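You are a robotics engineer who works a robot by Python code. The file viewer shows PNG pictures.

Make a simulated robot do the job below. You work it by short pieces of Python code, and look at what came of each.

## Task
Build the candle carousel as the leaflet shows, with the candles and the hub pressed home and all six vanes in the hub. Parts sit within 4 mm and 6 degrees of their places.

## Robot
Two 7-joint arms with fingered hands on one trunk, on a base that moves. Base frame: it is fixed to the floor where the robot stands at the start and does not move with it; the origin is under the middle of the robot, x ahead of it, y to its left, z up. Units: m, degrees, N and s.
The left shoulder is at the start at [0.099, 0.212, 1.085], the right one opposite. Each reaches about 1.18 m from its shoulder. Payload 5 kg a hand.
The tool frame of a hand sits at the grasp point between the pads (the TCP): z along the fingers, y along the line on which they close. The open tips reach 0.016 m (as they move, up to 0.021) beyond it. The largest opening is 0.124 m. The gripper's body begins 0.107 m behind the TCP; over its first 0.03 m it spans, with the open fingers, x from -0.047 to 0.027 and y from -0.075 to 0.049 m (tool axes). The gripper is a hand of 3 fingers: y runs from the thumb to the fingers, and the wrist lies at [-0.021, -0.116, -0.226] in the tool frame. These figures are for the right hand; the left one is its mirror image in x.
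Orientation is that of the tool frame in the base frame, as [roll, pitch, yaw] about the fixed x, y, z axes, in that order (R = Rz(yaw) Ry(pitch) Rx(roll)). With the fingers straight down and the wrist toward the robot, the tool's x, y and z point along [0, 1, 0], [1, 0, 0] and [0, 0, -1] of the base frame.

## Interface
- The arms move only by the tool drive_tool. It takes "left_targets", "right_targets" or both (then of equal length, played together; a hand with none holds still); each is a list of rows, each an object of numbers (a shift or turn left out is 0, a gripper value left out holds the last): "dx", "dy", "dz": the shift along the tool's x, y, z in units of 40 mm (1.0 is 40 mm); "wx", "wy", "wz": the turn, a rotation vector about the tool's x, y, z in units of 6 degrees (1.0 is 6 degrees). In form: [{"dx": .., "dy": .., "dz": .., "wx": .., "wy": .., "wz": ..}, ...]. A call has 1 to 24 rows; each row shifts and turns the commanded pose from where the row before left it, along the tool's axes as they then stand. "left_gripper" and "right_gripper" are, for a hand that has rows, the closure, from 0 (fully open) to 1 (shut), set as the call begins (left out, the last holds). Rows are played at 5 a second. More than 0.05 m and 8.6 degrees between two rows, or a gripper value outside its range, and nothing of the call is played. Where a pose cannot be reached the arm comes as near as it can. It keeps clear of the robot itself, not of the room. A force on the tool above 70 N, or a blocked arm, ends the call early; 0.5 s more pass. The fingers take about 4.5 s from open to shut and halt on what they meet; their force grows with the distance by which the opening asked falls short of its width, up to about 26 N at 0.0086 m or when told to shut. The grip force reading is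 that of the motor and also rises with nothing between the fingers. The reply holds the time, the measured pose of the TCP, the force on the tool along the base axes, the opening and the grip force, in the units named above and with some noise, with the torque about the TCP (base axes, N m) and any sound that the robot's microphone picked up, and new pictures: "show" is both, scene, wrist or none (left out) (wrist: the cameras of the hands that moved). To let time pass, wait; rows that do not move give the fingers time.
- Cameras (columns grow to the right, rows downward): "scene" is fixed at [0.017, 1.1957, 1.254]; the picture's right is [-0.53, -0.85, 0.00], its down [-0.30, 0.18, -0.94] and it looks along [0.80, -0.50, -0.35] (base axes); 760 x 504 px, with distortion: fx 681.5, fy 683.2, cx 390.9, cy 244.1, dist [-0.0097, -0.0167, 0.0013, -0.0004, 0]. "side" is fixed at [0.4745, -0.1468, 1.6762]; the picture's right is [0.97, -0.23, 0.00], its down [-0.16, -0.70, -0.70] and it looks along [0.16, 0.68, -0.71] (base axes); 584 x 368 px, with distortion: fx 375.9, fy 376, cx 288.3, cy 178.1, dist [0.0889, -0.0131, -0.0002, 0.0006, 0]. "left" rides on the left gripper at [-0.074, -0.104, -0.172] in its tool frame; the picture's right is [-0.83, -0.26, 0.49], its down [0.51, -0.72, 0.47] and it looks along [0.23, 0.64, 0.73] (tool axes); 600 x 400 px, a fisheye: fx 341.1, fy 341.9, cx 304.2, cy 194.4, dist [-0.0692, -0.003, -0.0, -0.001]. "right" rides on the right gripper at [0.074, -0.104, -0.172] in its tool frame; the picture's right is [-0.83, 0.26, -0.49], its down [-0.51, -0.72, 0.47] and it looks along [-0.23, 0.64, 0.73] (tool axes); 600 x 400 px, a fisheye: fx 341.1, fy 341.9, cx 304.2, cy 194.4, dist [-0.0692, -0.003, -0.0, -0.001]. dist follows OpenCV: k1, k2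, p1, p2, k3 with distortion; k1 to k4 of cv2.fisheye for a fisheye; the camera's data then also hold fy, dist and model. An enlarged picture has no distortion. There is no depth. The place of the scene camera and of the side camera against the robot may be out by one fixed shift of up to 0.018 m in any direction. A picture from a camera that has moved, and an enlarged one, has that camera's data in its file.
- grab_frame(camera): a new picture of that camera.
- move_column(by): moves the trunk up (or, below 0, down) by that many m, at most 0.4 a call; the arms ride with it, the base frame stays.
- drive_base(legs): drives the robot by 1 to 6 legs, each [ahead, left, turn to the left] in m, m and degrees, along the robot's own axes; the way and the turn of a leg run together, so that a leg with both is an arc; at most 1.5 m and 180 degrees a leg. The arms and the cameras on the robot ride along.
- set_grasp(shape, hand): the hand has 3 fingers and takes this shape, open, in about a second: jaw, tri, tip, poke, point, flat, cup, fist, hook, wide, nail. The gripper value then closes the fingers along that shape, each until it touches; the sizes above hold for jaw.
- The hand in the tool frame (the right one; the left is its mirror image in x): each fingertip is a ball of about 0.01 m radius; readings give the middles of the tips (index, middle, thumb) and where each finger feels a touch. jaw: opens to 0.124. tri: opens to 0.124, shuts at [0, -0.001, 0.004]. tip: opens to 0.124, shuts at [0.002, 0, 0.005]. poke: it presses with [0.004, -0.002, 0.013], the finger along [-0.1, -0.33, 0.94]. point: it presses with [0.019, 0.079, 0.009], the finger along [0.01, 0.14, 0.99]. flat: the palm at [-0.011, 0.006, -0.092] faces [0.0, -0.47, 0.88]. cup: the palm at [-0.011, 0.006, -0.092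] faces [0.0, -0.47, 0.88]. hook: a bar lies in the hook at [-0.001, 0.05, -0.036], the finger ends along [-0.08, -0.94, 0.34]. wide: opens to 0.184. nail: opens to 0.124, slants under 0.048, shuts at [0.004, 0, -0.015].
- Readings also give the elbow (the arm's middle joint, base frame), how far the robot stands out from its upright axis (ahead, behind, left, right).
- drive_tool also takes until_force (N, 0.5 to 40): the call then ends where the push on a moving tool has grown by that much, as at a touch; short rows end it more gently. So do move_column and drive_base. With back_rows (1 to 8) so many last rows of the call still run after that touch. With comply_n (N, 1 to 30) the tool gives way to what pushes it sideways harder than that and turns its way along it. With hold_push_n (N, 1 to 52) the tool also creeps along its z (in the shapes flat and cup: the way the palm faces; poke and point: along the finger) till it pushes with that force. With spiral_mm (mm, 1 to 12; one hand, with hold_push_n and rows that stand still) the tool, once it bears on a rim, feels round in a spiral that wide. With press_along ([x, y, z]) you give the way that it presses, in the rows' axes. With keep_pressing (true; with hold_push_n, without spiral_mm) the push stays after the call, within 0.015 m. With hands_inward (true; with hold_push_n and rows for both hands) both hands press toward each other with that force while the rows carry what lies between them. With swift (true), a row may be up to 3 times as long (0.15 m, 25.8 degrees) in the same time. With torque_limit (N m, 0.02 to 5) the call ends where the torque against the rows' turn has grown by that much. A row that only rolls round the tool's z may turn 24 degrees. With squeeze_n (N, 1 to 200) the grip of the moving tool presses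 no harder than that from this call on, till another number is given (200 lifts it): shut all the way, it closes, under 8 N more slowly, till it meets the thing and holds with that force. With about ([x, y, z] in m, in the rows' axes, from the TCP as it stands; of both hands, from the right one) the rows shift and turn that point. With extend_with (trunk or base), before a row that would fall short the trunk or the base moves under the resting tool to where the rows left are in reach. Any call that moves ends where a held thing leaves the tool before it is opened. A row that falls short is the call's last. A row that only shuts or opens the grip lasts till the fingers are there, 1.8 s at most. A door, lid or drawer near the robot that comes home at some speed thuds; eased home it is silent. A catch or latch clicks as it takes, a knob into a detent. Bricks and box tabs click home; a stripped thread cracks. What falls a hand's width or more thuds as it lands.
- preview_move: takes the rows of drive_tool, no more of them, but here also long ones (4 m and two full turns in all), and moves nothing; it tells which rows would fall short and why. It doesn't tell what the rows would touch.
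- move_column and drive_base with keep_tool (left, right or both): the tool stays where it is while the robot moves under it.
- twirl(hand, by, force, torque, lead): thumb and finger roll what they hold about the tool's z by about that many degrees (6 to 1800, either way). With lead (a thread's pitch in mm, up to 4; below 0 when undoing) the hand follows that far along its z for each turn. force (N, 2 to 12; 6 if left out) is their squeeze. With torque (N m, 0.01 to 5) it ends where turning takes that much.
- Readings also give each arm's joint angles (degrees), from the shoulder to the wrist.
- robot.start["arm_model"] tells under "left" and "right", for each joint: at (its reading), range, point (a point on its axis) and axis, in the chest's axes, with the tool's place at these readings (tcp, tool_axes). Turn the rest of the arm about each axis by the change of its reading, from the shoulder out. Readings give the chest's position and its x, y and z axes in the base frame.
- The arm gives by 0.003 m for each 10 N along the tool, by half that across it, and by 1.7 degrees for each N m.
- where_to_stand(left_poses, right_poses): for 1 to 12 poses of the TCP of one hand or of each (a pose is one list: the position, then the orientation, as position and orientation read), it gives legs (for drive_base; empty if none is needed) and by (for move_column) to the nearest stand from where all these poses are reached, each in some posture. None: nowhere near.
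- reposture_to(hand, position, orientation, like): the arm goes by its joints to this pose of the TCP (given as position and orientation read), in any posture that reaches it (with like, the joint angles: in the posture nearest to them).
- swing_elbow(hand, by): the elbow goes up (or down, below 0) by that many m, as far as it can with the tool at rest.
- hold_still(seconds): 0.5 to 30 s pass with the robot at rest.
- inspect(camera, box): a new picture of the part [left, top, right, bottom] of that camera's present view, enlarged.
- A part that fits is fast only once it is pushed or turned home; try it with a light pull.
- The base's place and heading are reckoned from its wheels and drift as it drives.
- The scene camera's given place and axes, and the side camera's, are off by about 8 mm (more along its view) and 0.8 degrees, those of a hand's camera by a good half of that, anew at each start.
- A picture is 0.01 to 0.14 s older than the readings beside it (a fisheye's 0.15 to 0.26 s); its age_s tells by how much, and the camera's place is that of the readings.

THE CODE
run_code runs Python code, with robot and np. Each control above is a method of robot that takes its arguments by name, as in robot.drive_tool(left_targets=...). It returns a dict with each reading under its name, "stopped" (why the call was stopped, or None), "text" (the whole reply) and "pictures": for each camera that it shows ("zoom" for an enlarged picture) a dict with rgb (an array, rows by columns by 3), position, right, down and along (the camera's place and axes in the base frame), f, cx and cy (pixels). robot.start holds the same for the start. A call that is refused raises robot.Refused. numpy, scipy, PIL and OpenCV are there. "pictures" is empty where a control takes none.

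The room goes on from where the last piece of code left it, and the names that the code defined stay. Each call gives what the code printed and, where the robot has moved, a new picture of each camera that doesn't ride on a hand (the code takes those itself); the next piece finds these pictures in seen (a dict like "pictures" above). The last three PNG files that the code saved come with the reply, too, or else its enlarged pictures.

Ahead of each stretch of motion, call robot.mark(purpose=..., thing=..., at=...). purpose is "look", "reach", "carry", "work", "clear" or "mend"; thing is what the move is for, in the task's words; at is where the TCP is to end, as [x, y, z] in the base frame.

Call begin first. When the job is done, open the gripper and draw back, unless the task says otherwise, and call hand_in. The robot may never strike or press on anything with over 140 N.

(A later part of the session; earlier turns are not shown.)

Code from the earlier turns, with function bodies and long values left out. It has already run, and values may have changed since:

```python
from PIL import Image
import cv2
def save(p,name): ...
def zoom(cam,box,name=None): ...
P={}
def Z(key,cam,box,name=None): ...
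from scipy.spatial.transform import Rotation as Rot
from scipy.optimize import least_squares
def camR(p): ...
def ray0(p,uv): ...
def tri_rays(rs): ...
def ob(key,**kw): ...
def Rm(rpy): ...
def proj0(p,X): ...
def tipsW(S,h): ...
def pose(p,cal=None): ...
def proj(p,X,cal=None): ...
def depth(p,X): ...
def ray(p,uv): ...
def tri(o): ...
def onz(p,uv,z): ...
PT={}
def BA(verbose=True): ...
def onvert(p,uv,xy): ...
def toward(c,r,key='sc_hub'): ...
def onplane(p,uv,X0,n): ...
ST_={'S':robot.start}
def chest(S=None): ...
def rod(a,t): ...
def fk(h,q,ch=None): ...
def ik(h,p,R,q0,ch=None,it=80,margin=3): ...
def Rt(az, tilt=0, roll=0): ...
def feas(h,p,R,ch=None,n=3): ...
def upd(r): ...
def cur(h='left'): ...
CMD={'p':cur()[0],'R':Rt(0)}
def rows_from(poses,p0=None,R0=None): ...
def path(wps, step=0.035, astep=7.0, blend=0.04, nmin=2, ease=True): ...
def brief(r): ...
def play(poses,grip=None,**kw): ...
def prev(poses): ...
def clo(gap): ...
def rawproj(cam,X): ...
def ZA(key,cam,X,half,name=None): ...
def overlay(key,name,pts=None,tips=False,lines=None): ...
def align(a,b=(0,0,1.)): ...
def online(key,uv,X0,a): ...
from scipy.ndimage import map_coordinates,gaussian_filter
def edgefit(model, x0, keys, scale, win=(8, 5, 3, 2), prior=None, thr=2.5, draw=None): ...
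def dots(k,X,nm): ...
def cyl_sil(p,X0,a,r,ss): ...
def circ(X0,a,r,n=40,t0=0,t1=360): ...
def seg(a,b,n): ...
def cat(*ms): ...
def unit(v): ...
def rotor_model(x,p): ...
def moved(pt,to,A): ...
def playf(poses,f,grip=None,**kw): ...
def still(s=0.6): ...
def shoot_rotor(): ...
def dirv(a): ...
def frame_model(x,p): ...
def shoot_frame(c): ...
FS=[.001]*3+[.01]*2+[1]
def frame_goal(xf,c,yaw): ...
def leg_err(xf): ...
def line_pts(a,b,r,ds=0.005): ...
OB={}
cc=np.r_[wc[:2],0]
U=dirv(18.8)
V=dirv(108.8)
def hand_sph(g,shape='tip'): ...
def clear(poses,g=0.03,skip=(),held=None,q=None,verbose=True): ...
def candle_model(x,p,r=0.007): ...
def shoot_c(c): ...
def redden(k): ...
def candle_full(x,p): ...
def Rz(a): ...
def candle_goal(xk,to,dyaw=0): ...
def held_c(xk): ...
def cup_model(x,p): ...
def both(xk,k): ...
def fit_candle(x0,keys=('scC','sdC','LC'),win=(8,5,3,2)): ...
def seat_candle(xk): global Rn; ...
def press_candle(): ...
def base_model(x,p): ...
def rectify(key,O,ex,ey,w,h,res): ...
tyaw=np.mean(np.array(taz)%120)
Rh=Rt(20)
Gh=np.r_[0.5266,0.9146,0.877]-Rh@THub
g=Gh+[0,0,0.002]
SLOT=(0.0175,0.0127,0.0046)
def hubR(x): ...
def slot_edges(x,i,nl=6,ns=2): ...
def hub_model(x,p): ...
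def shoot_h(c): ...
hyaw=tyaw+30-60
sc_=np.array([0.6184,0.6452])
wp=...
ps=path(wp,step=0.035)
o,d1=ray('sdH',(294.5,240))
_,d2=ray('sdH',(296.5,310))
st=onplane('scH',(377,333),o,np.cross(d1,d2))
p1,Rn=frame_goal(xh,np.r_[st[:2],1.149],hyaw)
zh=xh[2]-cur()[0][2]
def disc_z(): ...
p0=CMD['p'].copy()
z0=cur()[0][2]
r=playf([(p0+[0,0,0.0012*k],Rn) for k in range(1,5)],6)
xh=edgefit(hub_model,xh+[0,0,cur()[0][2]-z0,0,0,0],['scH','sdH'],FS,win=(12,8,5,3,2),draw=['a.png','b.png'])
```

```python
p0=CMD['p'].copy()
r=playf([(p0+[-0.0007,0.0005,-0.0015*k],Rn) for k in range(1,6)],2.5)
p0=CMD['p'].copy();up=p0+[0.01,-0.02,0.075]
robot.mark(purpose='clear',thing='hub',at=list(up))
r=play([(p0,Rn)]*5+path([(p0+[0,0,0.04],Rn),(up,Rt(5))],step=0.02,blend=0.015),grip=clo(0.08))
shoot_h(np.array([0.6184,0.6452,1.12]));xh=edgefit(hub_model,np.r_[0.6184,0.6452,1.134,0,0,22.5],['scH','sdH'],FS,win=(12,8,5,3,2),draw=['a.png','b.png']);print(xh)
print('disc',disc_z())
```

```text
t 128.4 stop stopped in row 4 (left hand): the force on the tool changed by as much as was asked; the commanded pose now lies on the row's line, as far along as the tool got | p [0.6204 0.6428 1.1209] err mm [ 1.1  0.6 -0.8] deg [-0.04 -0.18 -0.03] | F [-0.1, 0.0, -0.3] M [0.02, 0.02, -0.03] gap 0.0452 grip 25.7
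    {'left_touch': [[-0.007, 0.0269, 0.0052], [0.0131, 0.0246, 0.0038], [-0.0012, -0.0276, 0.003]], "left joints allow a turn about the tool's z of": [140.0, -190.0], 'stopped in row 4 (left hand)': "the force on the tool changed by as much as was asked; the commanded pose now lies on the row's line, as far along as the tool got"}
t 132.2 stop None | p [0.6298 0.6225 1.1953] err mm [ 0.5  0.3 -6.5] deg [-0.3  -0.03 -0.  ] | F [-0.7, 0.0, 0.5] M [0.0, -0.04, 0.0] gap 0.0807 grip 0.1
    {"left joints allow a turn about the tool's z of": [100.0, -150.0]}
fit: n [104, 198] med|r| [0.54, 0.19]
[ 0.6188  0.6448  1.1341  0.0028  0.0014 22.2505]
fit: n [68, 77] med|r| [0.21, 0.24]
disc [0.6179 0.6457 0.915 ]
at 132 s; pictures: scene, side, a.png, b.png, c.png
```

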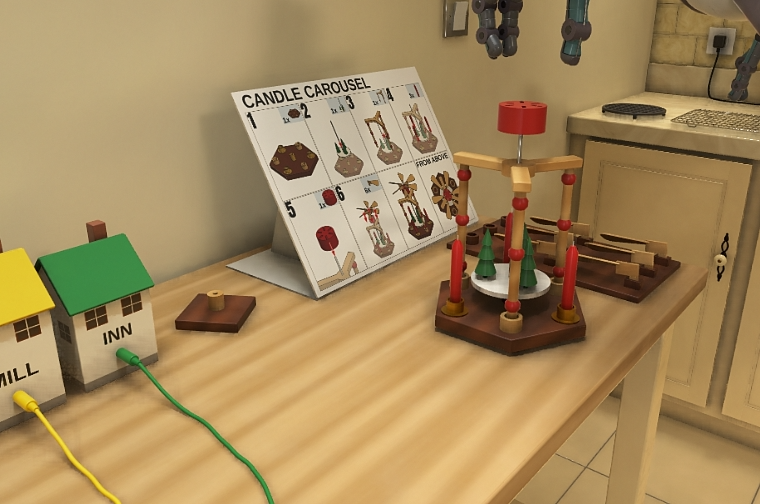

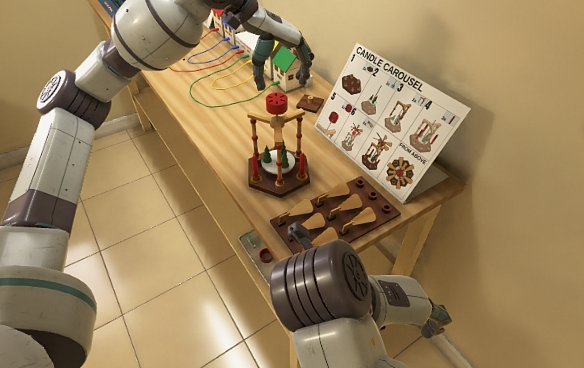

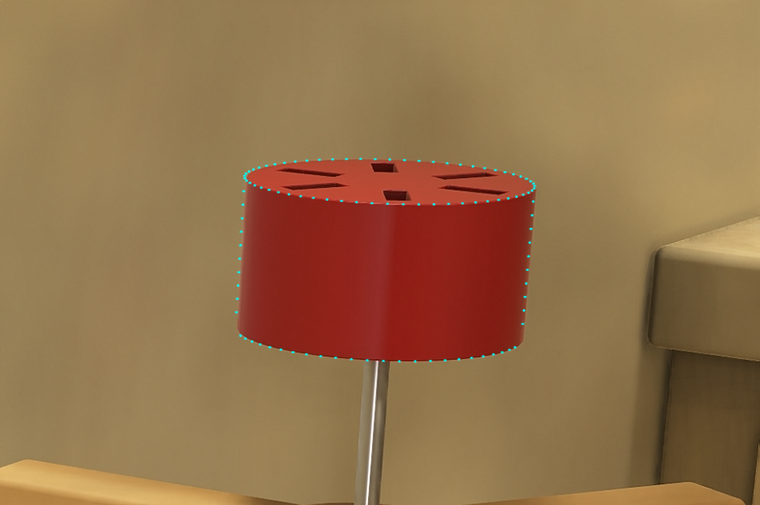

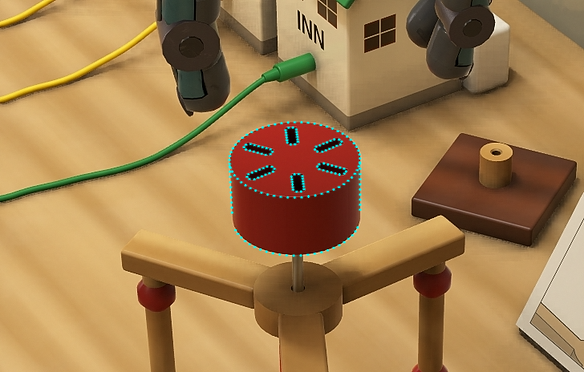

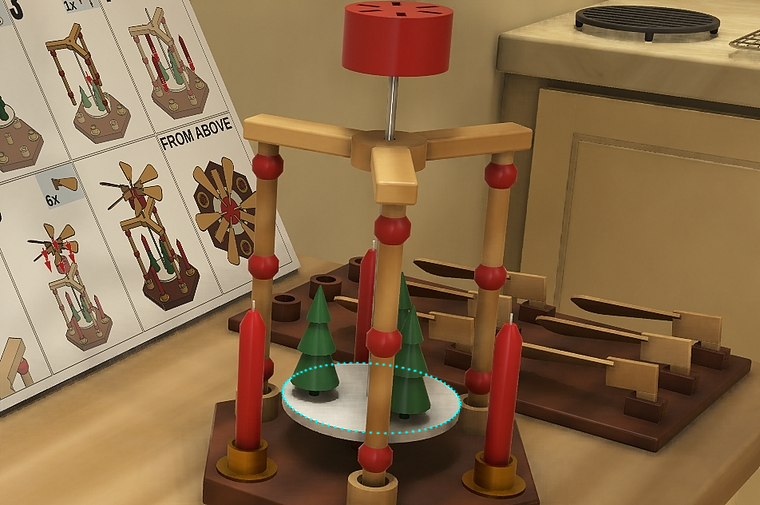

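```python
import re,json
def cmd_est(n=12):
    rs=[];tips=np.array(ST_['S']['left_fingertips'])
    for i in range(n):
        d=np.array([1,1,1.])*(i+.5)/n*0.001
        r=robot.preview_move(left_targets=rows_from([(CMD['p']+d,CMD['R'])]))
        W=np.array(json.loads(re.search(r'\(base frame\): (\[\[.*\]\])',r['text']).group(1)))
        rs.append(W-d-tips@CMD['R'].T)
    return np.mean(rs,0)
ce=cmd_est();print((ce-CMD['p'])*1000,(cur()[0]-CMD['p'])*1000)
# vane frame: origin at the block's underside on the tab's centre line; X outward, Z up; x=[pos,roll,pitch,yaw]
def vR(x): return Rz(x[5])@rod([0,1,0],np.radians(x[4]))@rod([1,0,0],np.radians(x[3]))
VX={}
for i in range(1,7):
    x=np.r_[0,0,0,0,5.6,18.8];x[:3]=(PT[f'V{i}a']+PT[f'V{i}b'])/2-vR(x)@[0.010,0,0.0185];VX[i]=x;print(i,x)
x=VX[5];R=vR(x)
for beta in(25,30,35):
    nb=R@rod([1,0,0],np.radians(beta))@[0,0,1.];O=x[:3]+R@[0,0,0.0135]
    f=lambda k,uv:((rod([1,0,0],np.radians(beta)).T@R.T@(onplane(k,uv,O,nb)-O))[:2]*1000).round(1).tolist()
    print(beta,[f('sd_vane',uv) for uv in [(278,187),(383,104),(394,101),(406,104),(415,112),(439,165),(438,177),(430,188),(294,211)]])
P['big']=dict(P['sd_vane']);im=Image.fromarray(P['sd_vane']['rgb']).crop((200,90,450,290)).resize((1000,800),Image.BICUBIC);im.save('a.png')
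```

```text
[[ 0.0858  0.4439 -5.8964]
 [-0.1437  0.8117 -6.5797]
 [ 0.8525  0.796  -6.7797]] [ 0.4576  0.2976 -6.5297]
1 [ 0.5848  0.4487  0.8872  0.      5.6    18.8   ]
2 [ 0.6027  0.3954  0.887   0.      5.6    18.8   ]
3 [ 0.6204  0.3428  0.8871  0.      5.6    18.8   ]
4 [ 0.7035  0.4886  0.887   0.      5.6    18.8   ]
5 [ 0.7214  0.4354  0.887   0.      5.6    18.8   ]
6 [ 0.7393  0.3822  0.8869  0.      5.6    18.8   ]
25 [[20.0, 5.9], [85.7, 20.3], [91.4, 19.6], [96.0, 16.4], [98.0, 11.7], [95.4, -13.2], [91.9, -17.7], [85.6, -20.5], [21.2, -5.9]]
30 [[19.7, 5.8], [84.5, 20.1], [90.2, 19.4], [95.0, 16.2], [97.3, 11.6], [96.2, -13.1], [93.0, -17.5], [86.8, -20.4], [21.5, -5.8]]
35 [[19.4, 5.8], [83.3, 20.1], [89.0, 19.4], [94.0, 16.2], [96.6, 11.5], [97.0, -13.1], [94.0, -17.6], [88.0, -20.4], [21.9, -5.8]]
at 132 s; pictures: scene, side, a.png
```

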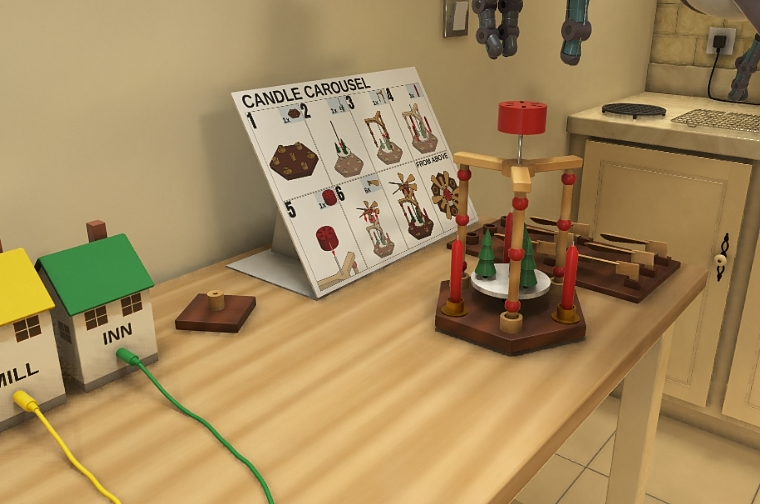

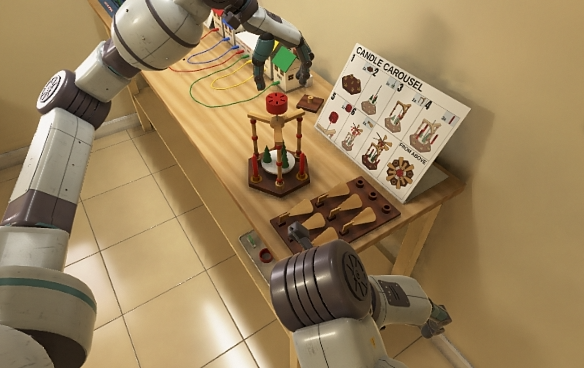

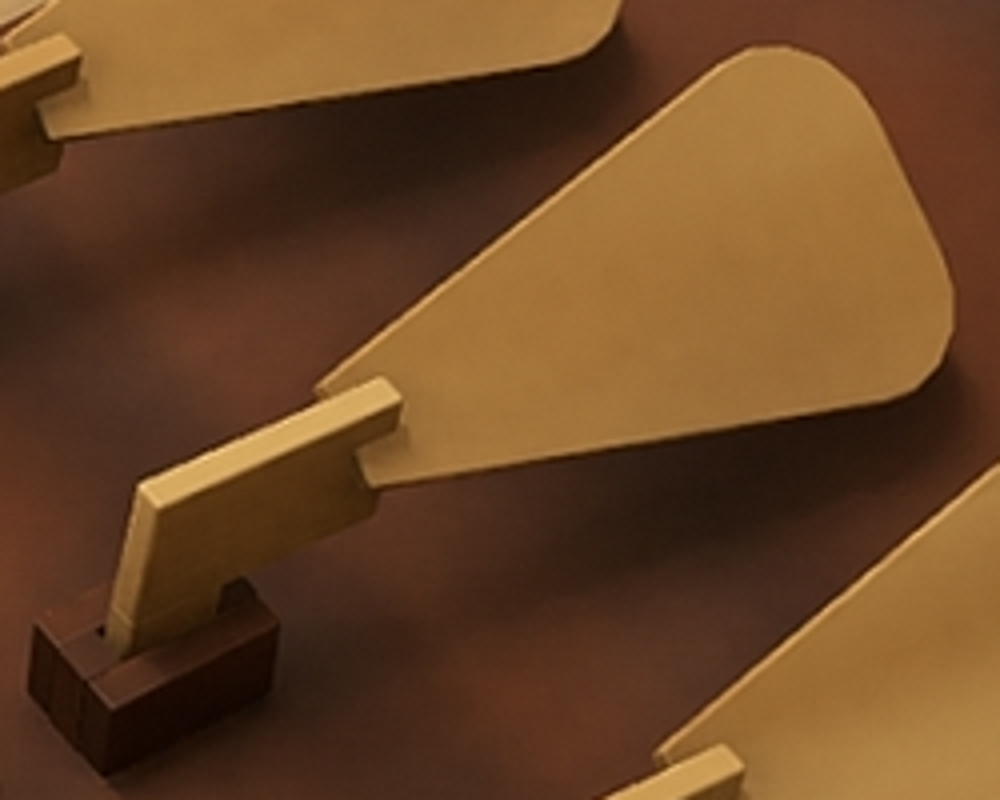

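```python
CMD['p']=ce.mean(0)
from scipy.spatial import ConvexHull
SH=dict(xi=-6,xo=26,h=18.5,t=2.0,tx=6,tl=16,beta=30,zb=12.5,bt=1.25,x0=20.6,w0=5.8,x1=85.6,w1=20.2,x2=91.6,w2=18.6,x3=95.3,w3=15.3,x4=96.8,w4=11.0,ch=0.01,chl=2.0)
def vparts(s):
    box=np.array([[x,y,z] for x in(s['xi'],s['xo']) for y in(-s['t'],s['t']) for z in(0,s['h'])])
    tab=np.array([[x,y,z] for x in(s['xi'],s['tx']) for y in(-s['t'],s['t']) for z in(-s['tl']+s['chl'],0)]+[[x,y,-s['tl']] for x in(s['xi']+s['ch'],s['tx']-s['ch']) for y in(-s['t']+s['ch'],s['t']-s['ch'])])
    bl=np.array([[s[f'x{i}'],sg*s[f'w{i}'],z] for i in range(5) for sg in(-1,1) for z in(-s['bt'],s['bt'])])@rod([1,0,0],np.radians(s['beta'])).T+[0,0,s['zb']]
    return [box/1000,tab/1000,bl/1000]
def topo(Vs):
    H=ConvexHull(Vs);E=[]
    for f,(sx,nb) in enumerate(zip(H.simplices,H.neighbors)):
        for k,g in enumerate(nb):
            if g>f and H.equations[f,:3]@H.equations[g,:3]<0.99999:
                a,b=[v for j,v in enumerate(sx) if j!=k];E.append((a,b,H.equations[f,:3],H.equations[g,:3]))
    return E,np.unique(H.equations.round(6),axis=0)
def blocked(X,o,eq,grow=0.0):
    d=o-X;den=d@eq[:,:3].T;num=-(X@eq[:,:3].T+eq[:,3]-grow)
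    with np.errstate(divide='ignore',invalid='ignore'): t=num/den
    t0=np.where(den<0,t,-np.inf).max(1);t1=np.where(den>0,t,np.inf).min(1)
    return (np.maximum(t0,0)<t1)&(t0<1)
def sph_blocked(X,o,Sp):
    d=o-X;d/=np.linalg.norm(d,axis=1)[:,None];v=Sp[None,:,:3]-X[:,None];t=np.maximum((v*d[:,None]).sum(-1),0)
    return (np.linalg.norm(v-t[...,None]*d[:,None],axis=-1)<Sp[None,:,3]).any(1)
VT={}
def set_shape():
    VT['V']=vparts(SH);VT['T']=[topo(v) for v in VT['V']]
set_shape()
def vane_samples(x,o,ds=(0.001,0.0007,0.002)):
    oo=vR(x).T@(o-x[:3]);out=[]
    for k,(Vs,(E,eq)) in enumerate(zip(VT['V'],VT['T'])):
        for a,b,n1,n2 in E:
            v=oo-Vs[a]
            if (n1@v)*(n2@v)<0:
                L=np.linalg.norm(Vs[b]-Vs[a]);n=int((L-0.0008)/ds[k])
                for t in np.linspace(0.0006/L,1-0.0006/L,max(n,0)): out.append((k,a,b,t))
    out=np.array(out);X,T=samp_pts(out,VT['V']);ok=np.ones(len(X),bool)
    for k,(E,eq) in enumerate(VT['T']): ok&=~(blocked(X,oo,eq,0.0003)&(out[:,0]!=k))
    return out[ok]
def samp_pts(out,Vs):
    off=np.r_[0,np.cumsum([len(v) for v in Vs])];A=np.vstack(Vs);k=out[:,0].astype(int);a=A[off[k]+out[:,1].astype(int)];b=A[off[k]+out[:,2].astype(int)]
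    return a+(b-a)*out[:,3:4],(b-a)/np.linalg.norm(b-a,axis=1)[:,None]
def search(p,uv,t,w,thr=2.0):
    if '_g' not in p: p['_g']=gaussian_filter(p['rgb'].astype(float),(0.8,0.8,0))
    t=t/(np.linalg.norm(t,axis=1)[:,None]+1e-12);n=np.c_[-t[:,1],t[:,0]]
    s=np.arange(-w-1,w+1.01,0.25);q=uv[:,None]+s[None,:,None]*n[:,None]
    I=np.mean([np.stack([map_coordinates(p['_g'][...,c],[q[...,1]+a*t[:,None,1],q[...,0]+a*t[:,None,0]],order=1,mode='nearest') for c in range(3)],-1) for a in(-1.5,0,1.5)],0)
    g=np.linalg.norm(I[:,4:]-I[:,:-4],axis=-1);sm=s[2:-2];j=(g*np.exp(-0.5*(sm/(1.2*w))**2)).argmax(1);H,W=p['rgb'].shape[:2]
    ok=(g[np.arange(len(j)),j]>thr)&(j>0)&(j<len(sm)-1)&(uv[:,0]>3)&(uv[:,0]<W-4)&(uv[:,1]>3)&(uv[:,1]<H-4)
    return ok,uv+sm[j][:,None]*n,n
views={1:['sc_vane','L0_vane','sd_tray'],2:['sc_vane','L0_vane'],3:['sc_vane','L0_vane','L0_tray'],4:['sc_vane2','sd_vane','L0_tray'],5:['sc_vane2','sd_vane','L0_tray'],6:['sc_vane2','sd_vane','L0_tray']}
sk=['xo','h','tx','beta','zb','bt','w0','x1','w1','x2','w2','x3','w3','x4','w4','t']
for w in(5,3,2,2):
    data=[]
    for i,ks in views.items():
        for k in ks:
            p=P[k];o=pose(p)[0];sm=vane_samples(VX[i],o);X,T=samp_pts(sm,VT['V']);R=vR(VX[i]);X=X@R.T+VX[i][:3];uv=proj(p,X)
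            ok,m,n=search(p,uv,proj(p,X+1e-4*T@R.T)-uv,w);data.append((i,p,sm[ok],m[ok],n[ok]))
    s0=np.array([SH[k] for k in sk],float);y0=np.r_[np.concatenate([VX[i] for i in range(1,7)]),s0,np.zeros(2*len(data))]
    def res(y):
        s=dict(SH);s.update(zip(sk,y[36:36+len(sk)]));Vs=vparts(s);r=[];sh=y[36+len(sk):].reshape(-1,2)
        for j,(i,p,sm,m,n) in enumerate(data):
            x=y[6*i-6:6*i];r.append(((proj(p,samp_pts(sm,Vs)[0]@vR(x).T+x[:3])+sh[j]-m)*n).sum(1))
        return np.concatenate(r+[(y[36:36+len(sk)]-s0)*0.5,sh.ravel()*0.5,y[3:36:6]*0.5])
    so=least_squares(res,y0,x_scale=np.r_[([.001]*3+[1]*3)*6,np.ones(len(y0)-36)],loss='soft_l1',f_scale=0.5,max_nfev=12)
    for i in range(1,7):VX[i]=so.x[6*i-6:6*i]
    SH.update(zip(sk,so.x[36:36+len(sk)]));set_shape();print(np.median(np.abs(so.fun)))
print({k:round(float(v),2) for k,v in SH.items()})
for i in VX:print(i,VX[i])
def vane_pts(x,k): return samp_pts(vane_samples(x,pose(P[k])[0]),VT['V'])[0]@vR(x).T+x[:3]
dots('sc_vane',np.vstack([vane_pts(VX[i],'sc_vane') for i in(1,2,3)]),'a.png');dots('sd_vane',np.vstack([vane_pts(VX[i],'sd_vane') for i in(4,5,6)]),'b.png')
```

```text
0.4276534413593971
0.3574659559793622
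0.29704679274412527
0.30798140759438897
{'xi': -6.0, 'xo': 25.68, 'h': 17.99, 't': 1.77, 'tx': 5.55, 'tl': 16.0, 'beta': 29.25, 'zb': 11.92, 'bt': 0.43, 'x0': 20.6, 'w0': 5.9, 'x1': 83.1, 'w1': 20.19, 'x2': 90.33, 'w2': 18.72, 'x3': 93.56, 'w3': 15.5, 'x4': 96.29, 'w4': 10.41, 'ch': 0.01, 'chl': 2.0}
1 [ 0.5832  0.451   0.8884  1.1314  5.1683 18.0219]
2 [ 0.6019  0.3975  0.8904  0.6271  5.0529 17.8183]
3 [ 0.6196  0.3448  0.8903  0.4676  4.9059 17.7405]
4 [ 0.7032  0.4898  0.8873  1.3317  4.9158 18.6296]
5 [ 0.7212  0.4366  0.8873  1.1395  4.8302 18.8612]
6 [ 0.7388  0.3836  0.8874  1.018   4.7495 18.771 ]
at 132 s; pictures: a.png, b.png
```

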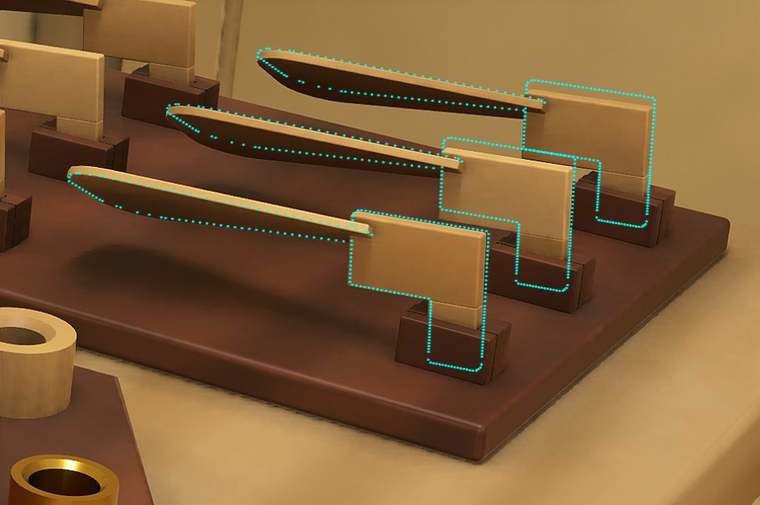

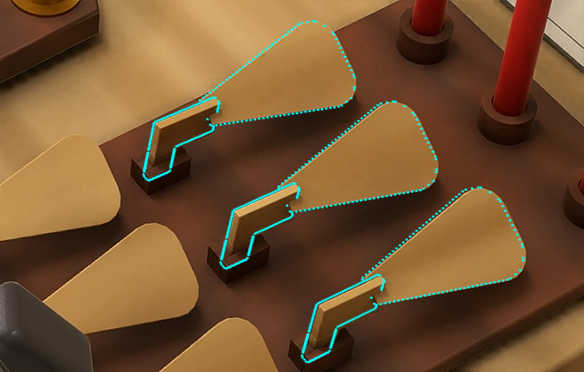

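```python
SH.update(xo=25.8,h=18.0,t=1.9,tx=5.7,bt=1.1,zb=11.6,beta=30,w0=5.8,x1=85.6,w1=20.2,x2=91.6,w2=18.6,x3=95.3,w3=15.3,x4=96.8,w4=11.0);set_shape()
for i in range(1,7): VX[i]=np.r_[np.array([0.7035,0.4887,0.8873])-U*(0.125 if i<4 else 0)-V*0.0561*((i-1)%3),0,5.4,18.7]
Z('scV','scene',[520,200,690,310]);Z('sdV','side',[262,170,392,255])
dots('scV',np.vstack([vane_pts(VX[i],'scV') for i in VX]),'a.png');dots('sdV',np.vstack([vane_pts(VX[i],'sdV')[::2] for i in VX]),'b.png')
NT=unit([-0.12,1,0.09]);TPv=np.array([-0.0014,-0.001,0.004]);PV=np.array([0.008,0,0.010])
def Rvt(t=28): return Rt(90,t)@align(NT,(0,1.,0))
def hand_at(x,t=28):
    R=vR(x)@Rvt(t);return x[:3]+vR(x)@PV-R@TPv,R
OB['hub']=np.vstack([[np.r_[(cc+dirv(a)*0.016)[:2],z,0.014]] for a in range(0,360,30) for z in(1.114,1.124)])
def wheel_ob(angs): return np.vstack([line_pts(cc+dirv(a)*0.015+[0,0,1.148],cc+dirv(a)*0.11+dirv(a+90)*s*0.017+[0,0,1.143+s*0.01],0.006) for a in angs for s in(-1,0,1)])
OB['wheel']=wheel_ob(range(0,360,15))
for i in(4,1,6,3):
    g,Rv=hand_at(VX[i]);ps=path([((0.72,0.52,1.21),Rt(55,10)),(g+[0.02,-0.02,0.15],Rv),(g,Rv)]);print(i,len(ps),end=' ');q=clear(ps,0.016,skip=[f'V{i}'])
    xs=np.r_[xh[:3]+dirv(22)*0.0175,0,0,22];h1=hand_at(xs);xs2=np.r_[xh[:3]+dirv(-38)*0.0175,0,0,-38];h2=hand_at(xs2)
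    prev(ps[::3]+[ps[-1],(g+[0.05,0,0.2],Rv),(h1[0]+[0,0,.06],h1[1]),h1,h2])
for h in(h1,h2): q,ok=ik('left',h[0],h[1],q);print(q.round(0),ok)
OB.pop('wheel');
```

```text
4 23 ik? 13
ik? 14
ik? 15
ik? 16
ik? 17
ik? 18
ik? 19
ik? 20
ik? 21
ik? 22
{'leaflet': (60, 22, 17), 'V1': (25, 22, 4), 'V2': (29, 21, 0), 'V5': (7, 22, 1), 'V6': (48, 22, 2), 'C1': (46, 22, 6), 'hub': (45, 0, 0), 'wheel': (18, 22, 21)} q [ -21.  144.   29.   75.  111. -112.  118.] elbow [0.45 0.48 1.27]
13 rows: left hand would fall short: row 6, 7, 8, 10, 11, 12 (row 6: joint 2, 6 at its end (1 is at the shoulder); short by 0.016 m and 7.0 degrees; another posture of the arm reaches the last pose; with extend_with the robot looks for a place from which the rows are in reach)
left fingertips at the last pose, as now bent (base frame): [[0.672, 0.667, 1.147], [0.653, 0.678, 1.158], [0.61, 0.589, 1.138]]
1 23 ik? 14
ik? 15
ik? 16
ik? 17
ik? 18
ik? 19
{'frame': (46, 22, 6), 'V2': (6, 22, 1), 'V3': (47, 22, 2), 'hub': (45, 0, 0), 'wheel': (13, 13, 6)} q [  -9.  143.   19.   97.  118. -107.  130.] elbow [0.4  0.49 1.33]
13 rows: left hand would fall short: row 10, 11, 12 (row 10: joint 2, 6 at its end (1 is at the shoulder); short by 0.089 m and 0.0 degrees; another posture of the arm reaches the last pose; with extend_with the robot looks for a place from which the rows are in reach)
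left fingertips at the last pose, as now bent (base frame): [[0.672, 0.667, 1.147], [0.653, 0.678, 1.158], [0.61, 0.589, 1.138]]
6 23 ik? 12
ik? 13
ik? 14
ik? 15
ik? 16
ik? 17
ik? 18
ik? 19
ik? 20
ik? 21
ik? 22
{'V2': (31, 22, 4), 'V3': (26, 22, 4), 'V4': (53, 22, 6), 'V5': (4, 22, 5), 'hub': (45, 0, 0), 'wheel': (26, 0, 4)} q [ -25.  144.   41.   79.  112. -112.  128.] elbow [0.46 0.47 1.25]
13 rows: left hand would fall short: row 6, 7, 8, 9, 10, 11, 12 (row 6: joint 2, 6 at its end (1 is at the shoulder); short by 0.057 m and 16.0 degrees; another posture of the arm reaches the last pose; with extend_with the robot looks for a place from which the rows are in reach)
left fingertips at the last pose, as now bent (base frame): [[0.672, 0.667, 1.147], [0.653, 0.678, 1.158], [0.61, 0.589, 1.138]]
3 23 ik? 13
ik? 14
ik? 15
ik? 16
ik? 17
ik? 18
ik? 19
ik? 20
ik? 21
ik? 22
{'V1': (53, 22, 6), 'V2': (5, 22, 5), 'hub': (45, 0, 0), 'wheel': (26, 0, 4)} q [ -18.  144.   36.   96.  121. -112.  140.] elbow [0.44 0.48 1.29]
13 rows: left hand would fall short: row 6, 7, 8, 10, 11, 12 (row 6: joint 2, 6 at its end (1 is at the shoulder); short by 0.048 m and 12.0 degrees; another posture of the arm reaches the last pose; with extend_with the robot looks for a place from which the rows are in reach)
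left fingertips at the last pose, as now bent (base frame): [[0.672, 0.667, 1.147], [0.653, 0.678, 1.158], [0.61, 0.589, 1.138]]
[   6.  144.    5.   70.  109. -112.   96.] False
[ 26. 138.   6. 101.  84. -86.  69.] True
at 132 s; pictures: scene, side, a.png, b.png
```

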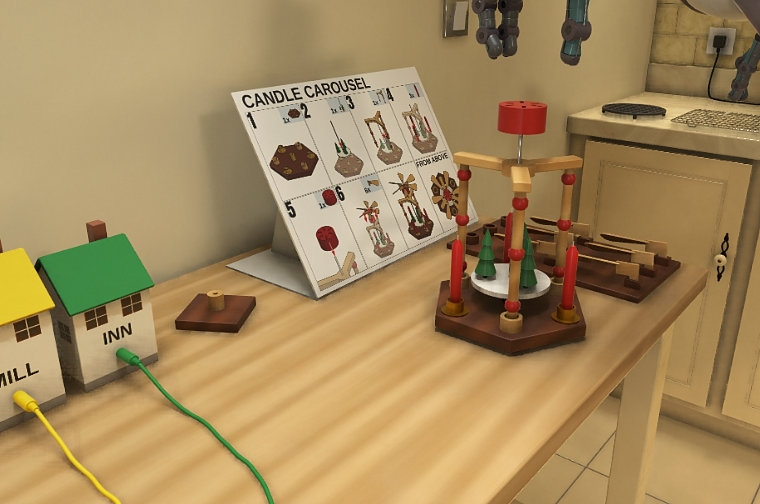

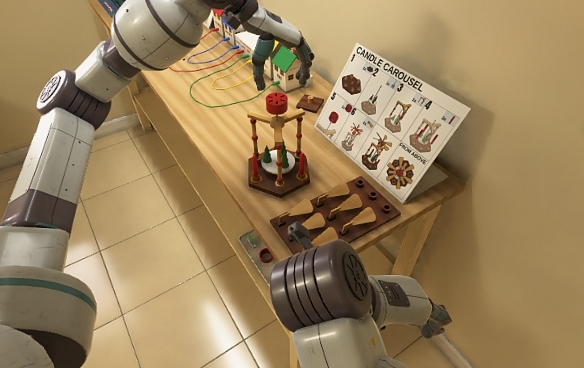

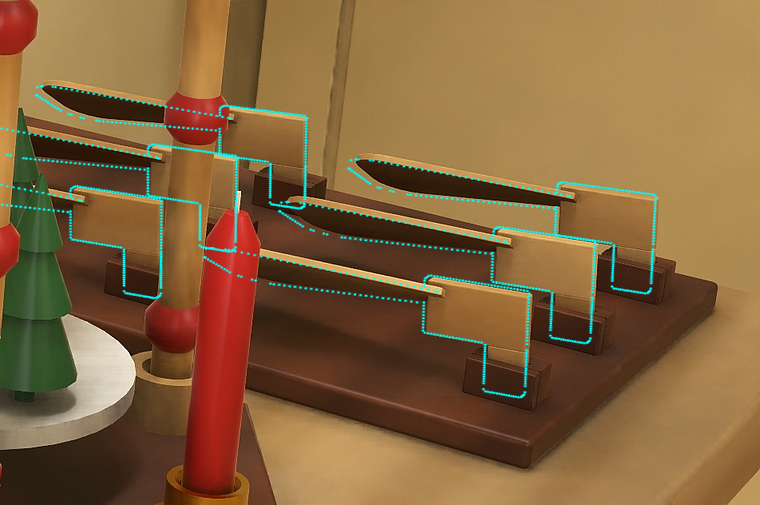

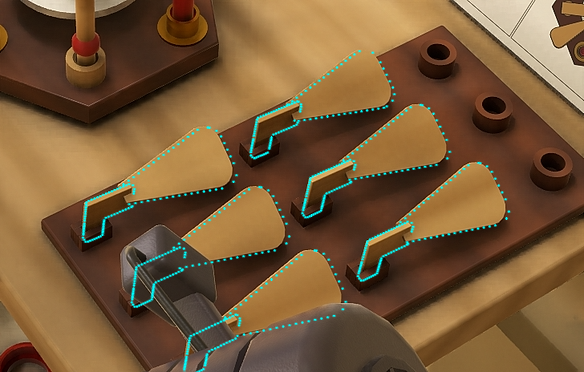

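```python
SH.update(zb=12.2);set_shape()
def tray_vanes(y): 
    u=dirv(y[3]);v=dirv(y[3]+90)
    return {i:np.r_[y[:3]-u*(y[6] if i<4 else 0)-v*y[7]*((i-1)%3),y[4],y[5],y[3]] for i in range(1,7)}
def fit_tray(y,ids,wins=(7,5,3,2)):
    Z('scV','scene',[520,200,690,310]);Z('sdV','side',[262,170,392,255]);y0=y.copy()
    Sp=np.vstack([OB[k] for k in('frame','trees','C1','C2','C3')])
    for w in wins:
        data=[];vs=tray_vanes(y)
        for i in ids:
            for k in('scV','sdV'):
                p=P[k];o=pose(p)[0];sm=vane_samples(vs[i],o);X0,T=samp_pts(sm,VT['V']);R=vR(vs[i]);X=X0@R.T+vs[i][:3];uv=proj(p,X)
                ok,m,n=search(p,uv,proj(p,X+1e-4*T@R.T)-uv,w,4);ok&=(X0[:,2]>-0.004)&~sph_blocked(X,o,Sp)
                if k=='scV': ok&=~((sm[:,0]==2)&(X0[:,1]<0.004))
                data.append((i,p,X0[ok],m[ok],n[ok]))
        def res(y):
            vs=tray_vanes(y);return np.concatenate([((proj(p,X0@vR(vs[i]).T+vs[i][:3])-m)*n).sum(1) for i,p,X0,m,n in data]+[(y[6:]-y0[6:])/1e-4])
        so=least_squares(res,y,x_scale=[.001]*3+[1]*3+[.001]*2,loss='cauchy',f_scale=max(.5,w/4));y=so.x
    print('tray',y,np.median(np.abs(so.fun)));return y
ty=fit_tray(np.array([0.7027,0.4882,0.8873,18.8,0,5.2,0.125,0.0561]),range(1,7));VX=tray_vanes(ty)
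dots('scV',np.vstack([vane_pts(VX[i],'scV')[::2] for i in VX]),'a.png');dots('sdV',np.vstack([vane_pts(VX[i],'sdV')[::3] for i in VX]),'b.png')
OB['wheel']=wheel_ob(range(0,360,15))
import io,contextlib
for t in(0,8,15):
  for i in(4,5,6,3,1):
    g,Rv=hand_at(VX[i],t);ps=path([((0.72,0.52,1.21),Rt(55,5)),(g+[0.01,-0.01,0.12],Rv),(g,Rv)]);print(t,i,end=' ');q=clear(ps[5:],0.016,skip=[f'V{i}'])
  for ph in(-27,-87):
    h=hand_at(np.r_[xh[:3]+dirv(ph)*0.0175,0,0,ph],t);q,ok=ik('left',h[0],h[1],q);print('hub',ph,q.round(0),ok)
OB.pop('wheel');
```

```text
tray [ 0.7025  0.4885  0.8871 18.6692 -2.0042  4.8437  0.1252  0.056 ] 0.4529071719899399
0 4 {'V1': (23, 15, 4), 'V2': (27, 16, 1), 'V5': (12, 16, 1), 'C1': (41, 16, 6), 'wheel': (10, 16, 21)} q [ -16.  132.   38.   94.   96. -104.  145.] elbow [0.38 0.55 1.27]
0 5 {'V1': (27, 16, 5), 'V2': (23, 15, 4), 'V3': (27, 16, 1), 'V4': (4, 16, 5), 'V6': (12, 16, 1), 'wheel': (34, 0, 4)} q [ -18.  138.   40.   92.  100. -104.  148.] elbow [0.42 0.52 1.28]
0 6 ik? 11
ik? 12
{'V1': (55, 16, 5), 'V2': (28, 16, 5), 'V3': (23, 16, 5), 'V4': (55, 16, 6), 'V5': (4, 16, 5), 'wheel': (34, 0, 4)} q [ -21.  142.   43.   90.  103. -105.  151.] elbow [0.45 0.48 1.28]
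0 3 {'V1': (55, 16, 6), 'V2': (4, 16, 5), 'wheel': (34, 0, 4)} q [ -11.  139.   38.  111.  108. -102.  164.] elbow [0.4  0.51 1.32]
0 1 {'frame': (46, 10, 6), 'V2': (12, 16, 1), 'wheel': (-1, 7, 6)} q [  -3.  128.   29.  115.  100. -103.  157.] elbow [0.32 0.58 1.3 ]
hub -27 [ 29. 112.  25. 103.  73. -98.  85.] True
hub -87 [ 46.  90.  27. 104.  83. -86.  22.] True
8 4 {'V1': (23, 15, 4), 'V2': (29, 15, 0), 'V5': (11, 16, 1), 'V6': (59, 16, 2), 'C1': (41, 16, 6), 'wheel': (15, 16, 21)} q [ -15.  137.   33.   88.  103. -104.  136.] elbow [0.41 0.52 1.28]
8 5 {'V1': (28, 16, 4), 'V2': (23, 15, 4), 'V3': (29, 15, 0), 'V4': (4, 16, 5), 'V6': (11, 16, 1), 'wheel': (34, 0, 4)} q [ -18.  142.   35.   87.  107. -105.  139.] elbow [0.43 0.49 1.29]
8 6 ik? 10
ik? 11
ik? 12
ik? 13
ik? 14
{'V1': (56, 16, 5), 'V2': (29, 16, 4), 'V3': (24, 15, 4), 'V4': (54, 16, 6), 'V5': (4, 16, 5), 'wheel': (34, 0, 4)} q [ -23.  144.   44.   84.  106. -110.  143.] elbow [0.46 0.47 1.26]
8 3 {'V1': (54, 16, 6), 'V2': (4, 16, 5), 'wheel': (34, 0, 4)} q [ -11.  143.   34.  106.  114. -102.  156.] elbow [0.41 0.49 1.33]
8 1 {'frame': (45, 10, 6), 'V2': (11, 16, 1), 'V3': (59, 16, 2), 'wheel': (0, 7, 6)} q [  -4.  132.   26.  110.  106. -103.  149.] elbow [0.34 0.55 1.32]
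hub -27 [ 26. 119.  22. 101.  76. -98.  82.] True
hub -87 [ 50.  92.  20. 107.  78. -86.  21.] True
15 4 {'V1': (23, 15, 4), 'V2': (29, 15, 0), 'V5': (10, 16, 1), 'V6': (57, 16, 2), 'C1': (42, 16, 6), 'wheel': (18, 7, 10)} q [ -16.  142.   27.   83.  109. -105.  129.] elbow [0.43 0.49 1.29]
15 5 ik? 10
ik? 11
ik? 12
ik? 13
{'V1': (28, 16, 4), 'V2': (23, 15, 4), 'V3': (29, 15, 0), 'V4': (4, 16, 5), 'V6': (10, 16, 1), 'wheel': (34, 0, 4)} q [ -20.  143.   36.   81.  109. -109.  133.] elbow [0.45 0.48 1.28]
15 6 ik? 9
ik? 10
ik? 11
ik? 12
ik? 13
ik? 14
ik? 15
ik? 16
{'V1': (57, 16, 5), 'V2': (29, 16, 4), 'V3': (24, 15, 4), 'V4': (53, 16, 6), 'V5': (4, 16, 5), 'wheel': (34, 0, 4)} q [ -25.  144.   44.   81.  108. -112.  138.] elbow [0.46 0.47 1.25]
15 3 ik? 10
ik? 11
ik? 12
{'V1': (53, 16, 6), 'V2': (4, 16, 5), 'wheel': (34, 0, 4)} q [ -13.  143.   35.  102.  117. -106.  150.] elbow [0.42 0.48 1.32]
15 1 {'frame': (45, 11, 6), 'V2': (10, 16, 1), 'V3': (56, 16, 2), 'wheel': (2, 7, 6)} q [  -5.  136.   23.  106.  111. -103.  142.] elbow [0.36 0.53 1.33]
hub -27 [ 24. 125.  19.  99.  79. -98.  80.] True
hub -87 [ 55.  96.  12. 110.  75. -83.  22.] True
at 132 s; pictures: a.png, b.png
```

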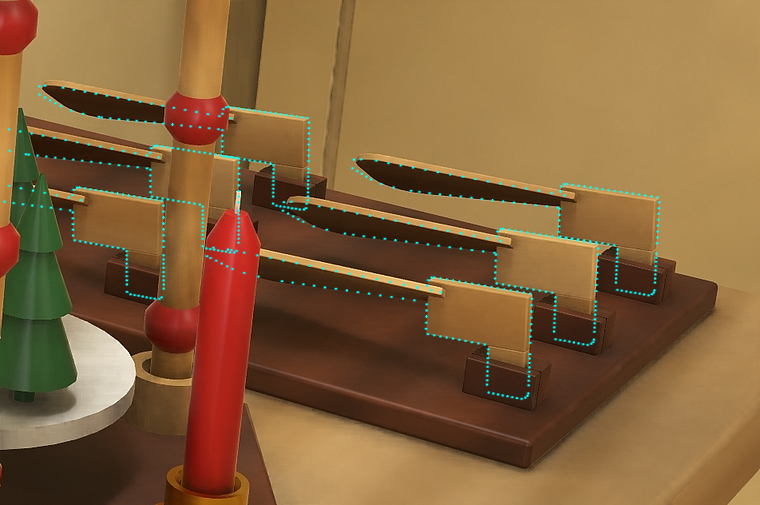

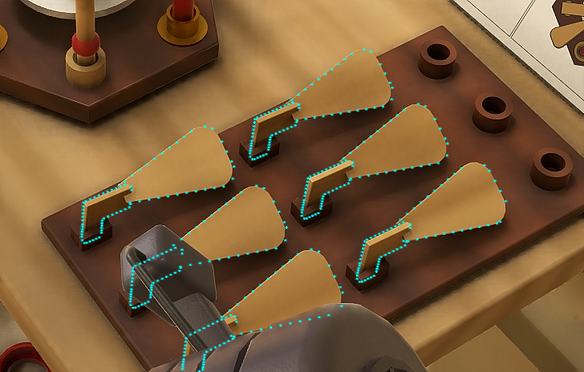

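```python
SH.update(beta=28.3,zb=12.4);set_shape();ty[4]=0;ty[5]=5.0;ty[:2]+=[0.0004,0.0003];VX=tray_vanes(ty)
vi=4;vt=5
g,Rv=hand_at(VX[vi],vt)
robot.mark(purpose='reach',thing='vane',at=list(g))
r=upd(robot.set_grasp(shape='tip',hand='left'))
ps=path([((0.70,0.53,1.17),Rt(50,5)),(g+[0.003,-0.005,0.08],Rv),(g+[0,0,0.026],Rv)],astep=8);print(len(ps));clear(ps,0.03,skip=[f'V{vi}']);rr=prev(ps)
assert 'every row' in rr['text']
r=play((ps+[ps[-1]]*2)[:24],grip=clo(0.022));print(r['left_fingertips'],r['left_joint angles'])
def shoot_v(c,hs=64,hl=75):
    ZA('scW','scene',c,hs);ZA('sdW','side',c,49);ZA('LW','left',c,hl)
def show_v(x,tips=True,hub=None):
    for k,nm in zip(['LW','scW','sdW'],['a.png','b.png','c.png']):
        X=vane_pts(x,k)[::(3 if k=='sdW' else 2)]
        if hub is not None: X=np.vstack([X,hub_model(hub,P[k])[0]])
        dots(k,X,nm)
        if tips:
            im=np.array(Image.open(nm));p=P[k]
            for T in tipsW(p['S'],'left')[[0,2]]: cv2.circle(im,tuple(int(round(v*16)) for v in proj(p,T)),int(16*0.01*p['f']/depth(p,T)),(255,255,0),1,cv2.LINE_AA,4)
            Image.fromarray(im).save(nm)
shoot_v(VX[vi][:3]+U*0.025+[0,0,0.015]);show_v(VX[vi])
```

```text
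18
{'V1': (27, 17, 4), 'V2': (30, 17, 0), 'V5': (21, 17, 0), 'C1': (38, 17, 6), 'hub': (44, 0, 0)} q [ -15.  135.   37.   90.   98. -109.  139.] elbow [0.4  0.53 1.28]
18 rows: every row is in reach
left fingertips at the last pose, as now bent (base frame): [[0.681, 0.555, 0.932], [0.71, 0.481, 0.979], [0.739, 0.426, 0.917]]
t 137.3 stop None | p [0.71   0.4923 0.9249] err mm [-0.4  0.5 -1.7] deg [-0.26  0.07 -0.05] | F [-0.2, 0.8, -0.5] M [0.01, -0.01, 0.02] gap 0.0242 grip 0.1
    {'left_mean force': [-0.01, 0.26, -0.72], 'right_mean force': [-0.3, 0.12, -0.42], "left joints allow a turn about the tool's z of": [290.0, -50.0]}
[[-0.0022, 0.0217, 0.0051], [0.0131, -0.003, -0.0565], [0.0001, -0.0219, 0.0033]] [-13.2, 137.4, 32.7, 89.5, 101.1, -105.6, 138.3]
at 137 s; pictures: scene, side, a.png, b.png, c.png
```

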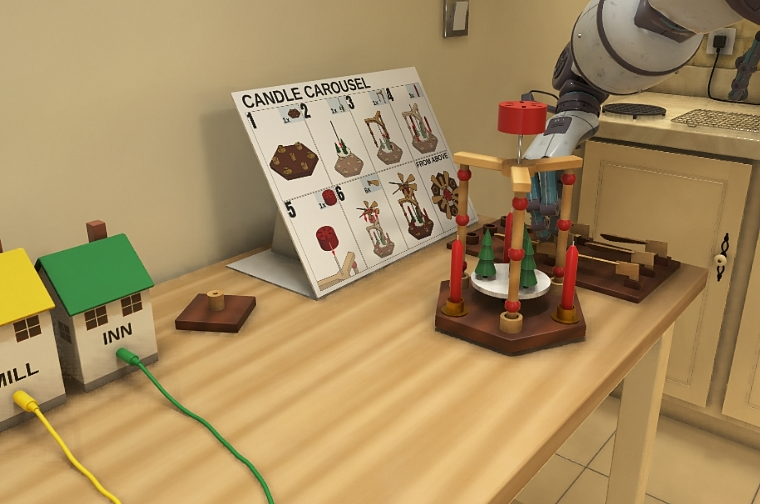

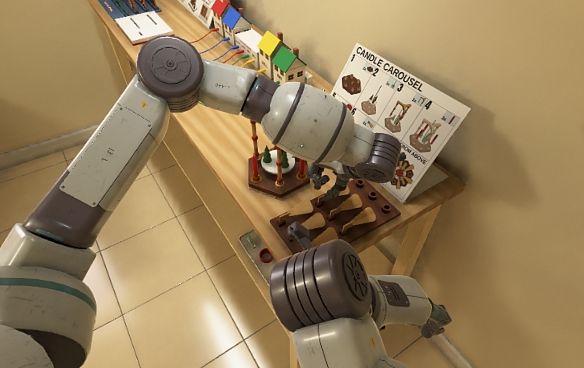

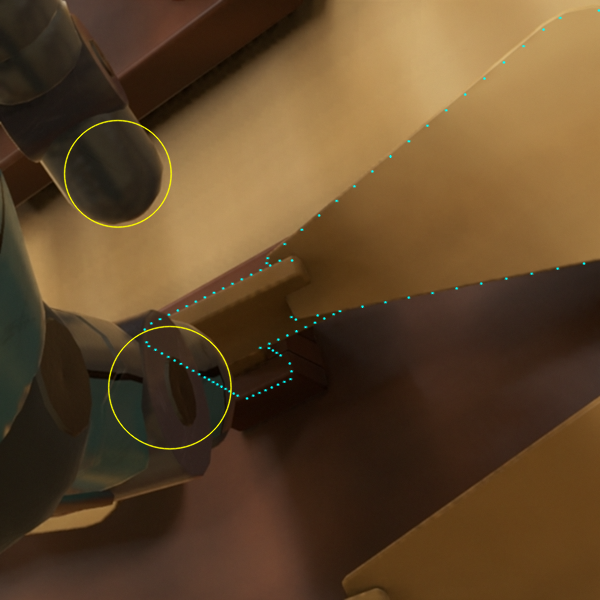

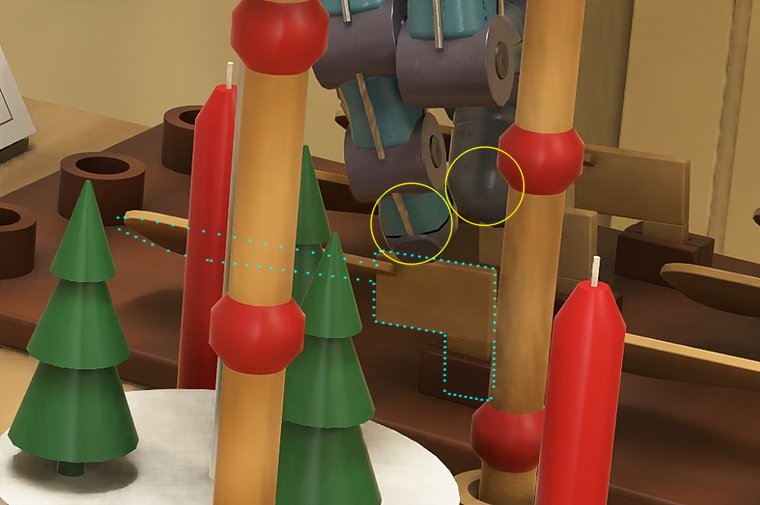

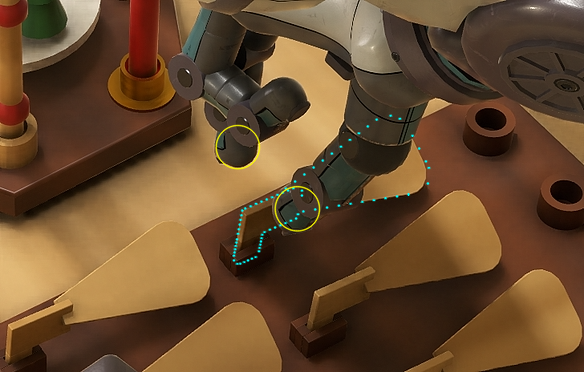

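```python
def pinch_in_vane(x):
    p,R=cur();v=vR(x).T@(p+R@TPv-x[:3])*1000;print('pinch in vane frame mm',v.round(1));return v
g1=g+[0,0,0.0003]
r=play(path([(g1,Rv)],step=0.012),grip=clo(0.017));v=pinch_in_vane(VX[vi])
if abs(v[0]-8)<2.5 and abs(v[1])<2 and abs(v[2]-10)<2.5:
    r=play([(g1,Rv)]*4,grip=1.0,squeeze_n=10);print(r['left_fingertips'])
shoot_v(VX[vi][:3]+U*0.025+[0,0,0.015]);show_v(VX[vi])
```

```text
t 138.6 stop None | p [0.711  0.4917 0.9027] err mm [ 0.6 -0.1  1.8] deg [-0.26  0.07 -0.05] | F [0.6, -0.5, -0.5] M [0.0, -0.01, -0.03] gap 0.0172 grip 0.0
    {"left joints allow a turn about the tool's z of": [290.0, -50.0]}
pinch in vane frame mm [ 8.3 -0.3 12.1]
t 140.6 stop None | p [0.7108 0.4916 0.9026] err mm [ 0.4 -0.2  1.7] deg [-0.3  -0.06 -0.13] | F [-0.1, -0.1, -0.4] M [-0.03, 0.0, 0.02] gap 0.0017 grip 9.5
    {'left_mean force': [-0.28, -0.1, 0.06], 'left_touch': [[-0.0028, 0.0006, 0.0041], None, [-0.0013, -0.003, 0.0042]], 'right_mean force': [0.12, -0.13, 0.11], "left joints allow a turn about the tool's z of": [290.0, -50.0]}
[[-0.004, 0.0088, 0.0048], [0.0123, -0.0038, -0.0678], [0.0003, -0.011, 0.0034]]
at 141 s; pictures: scene, side, a.png, b.png, c.png
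```

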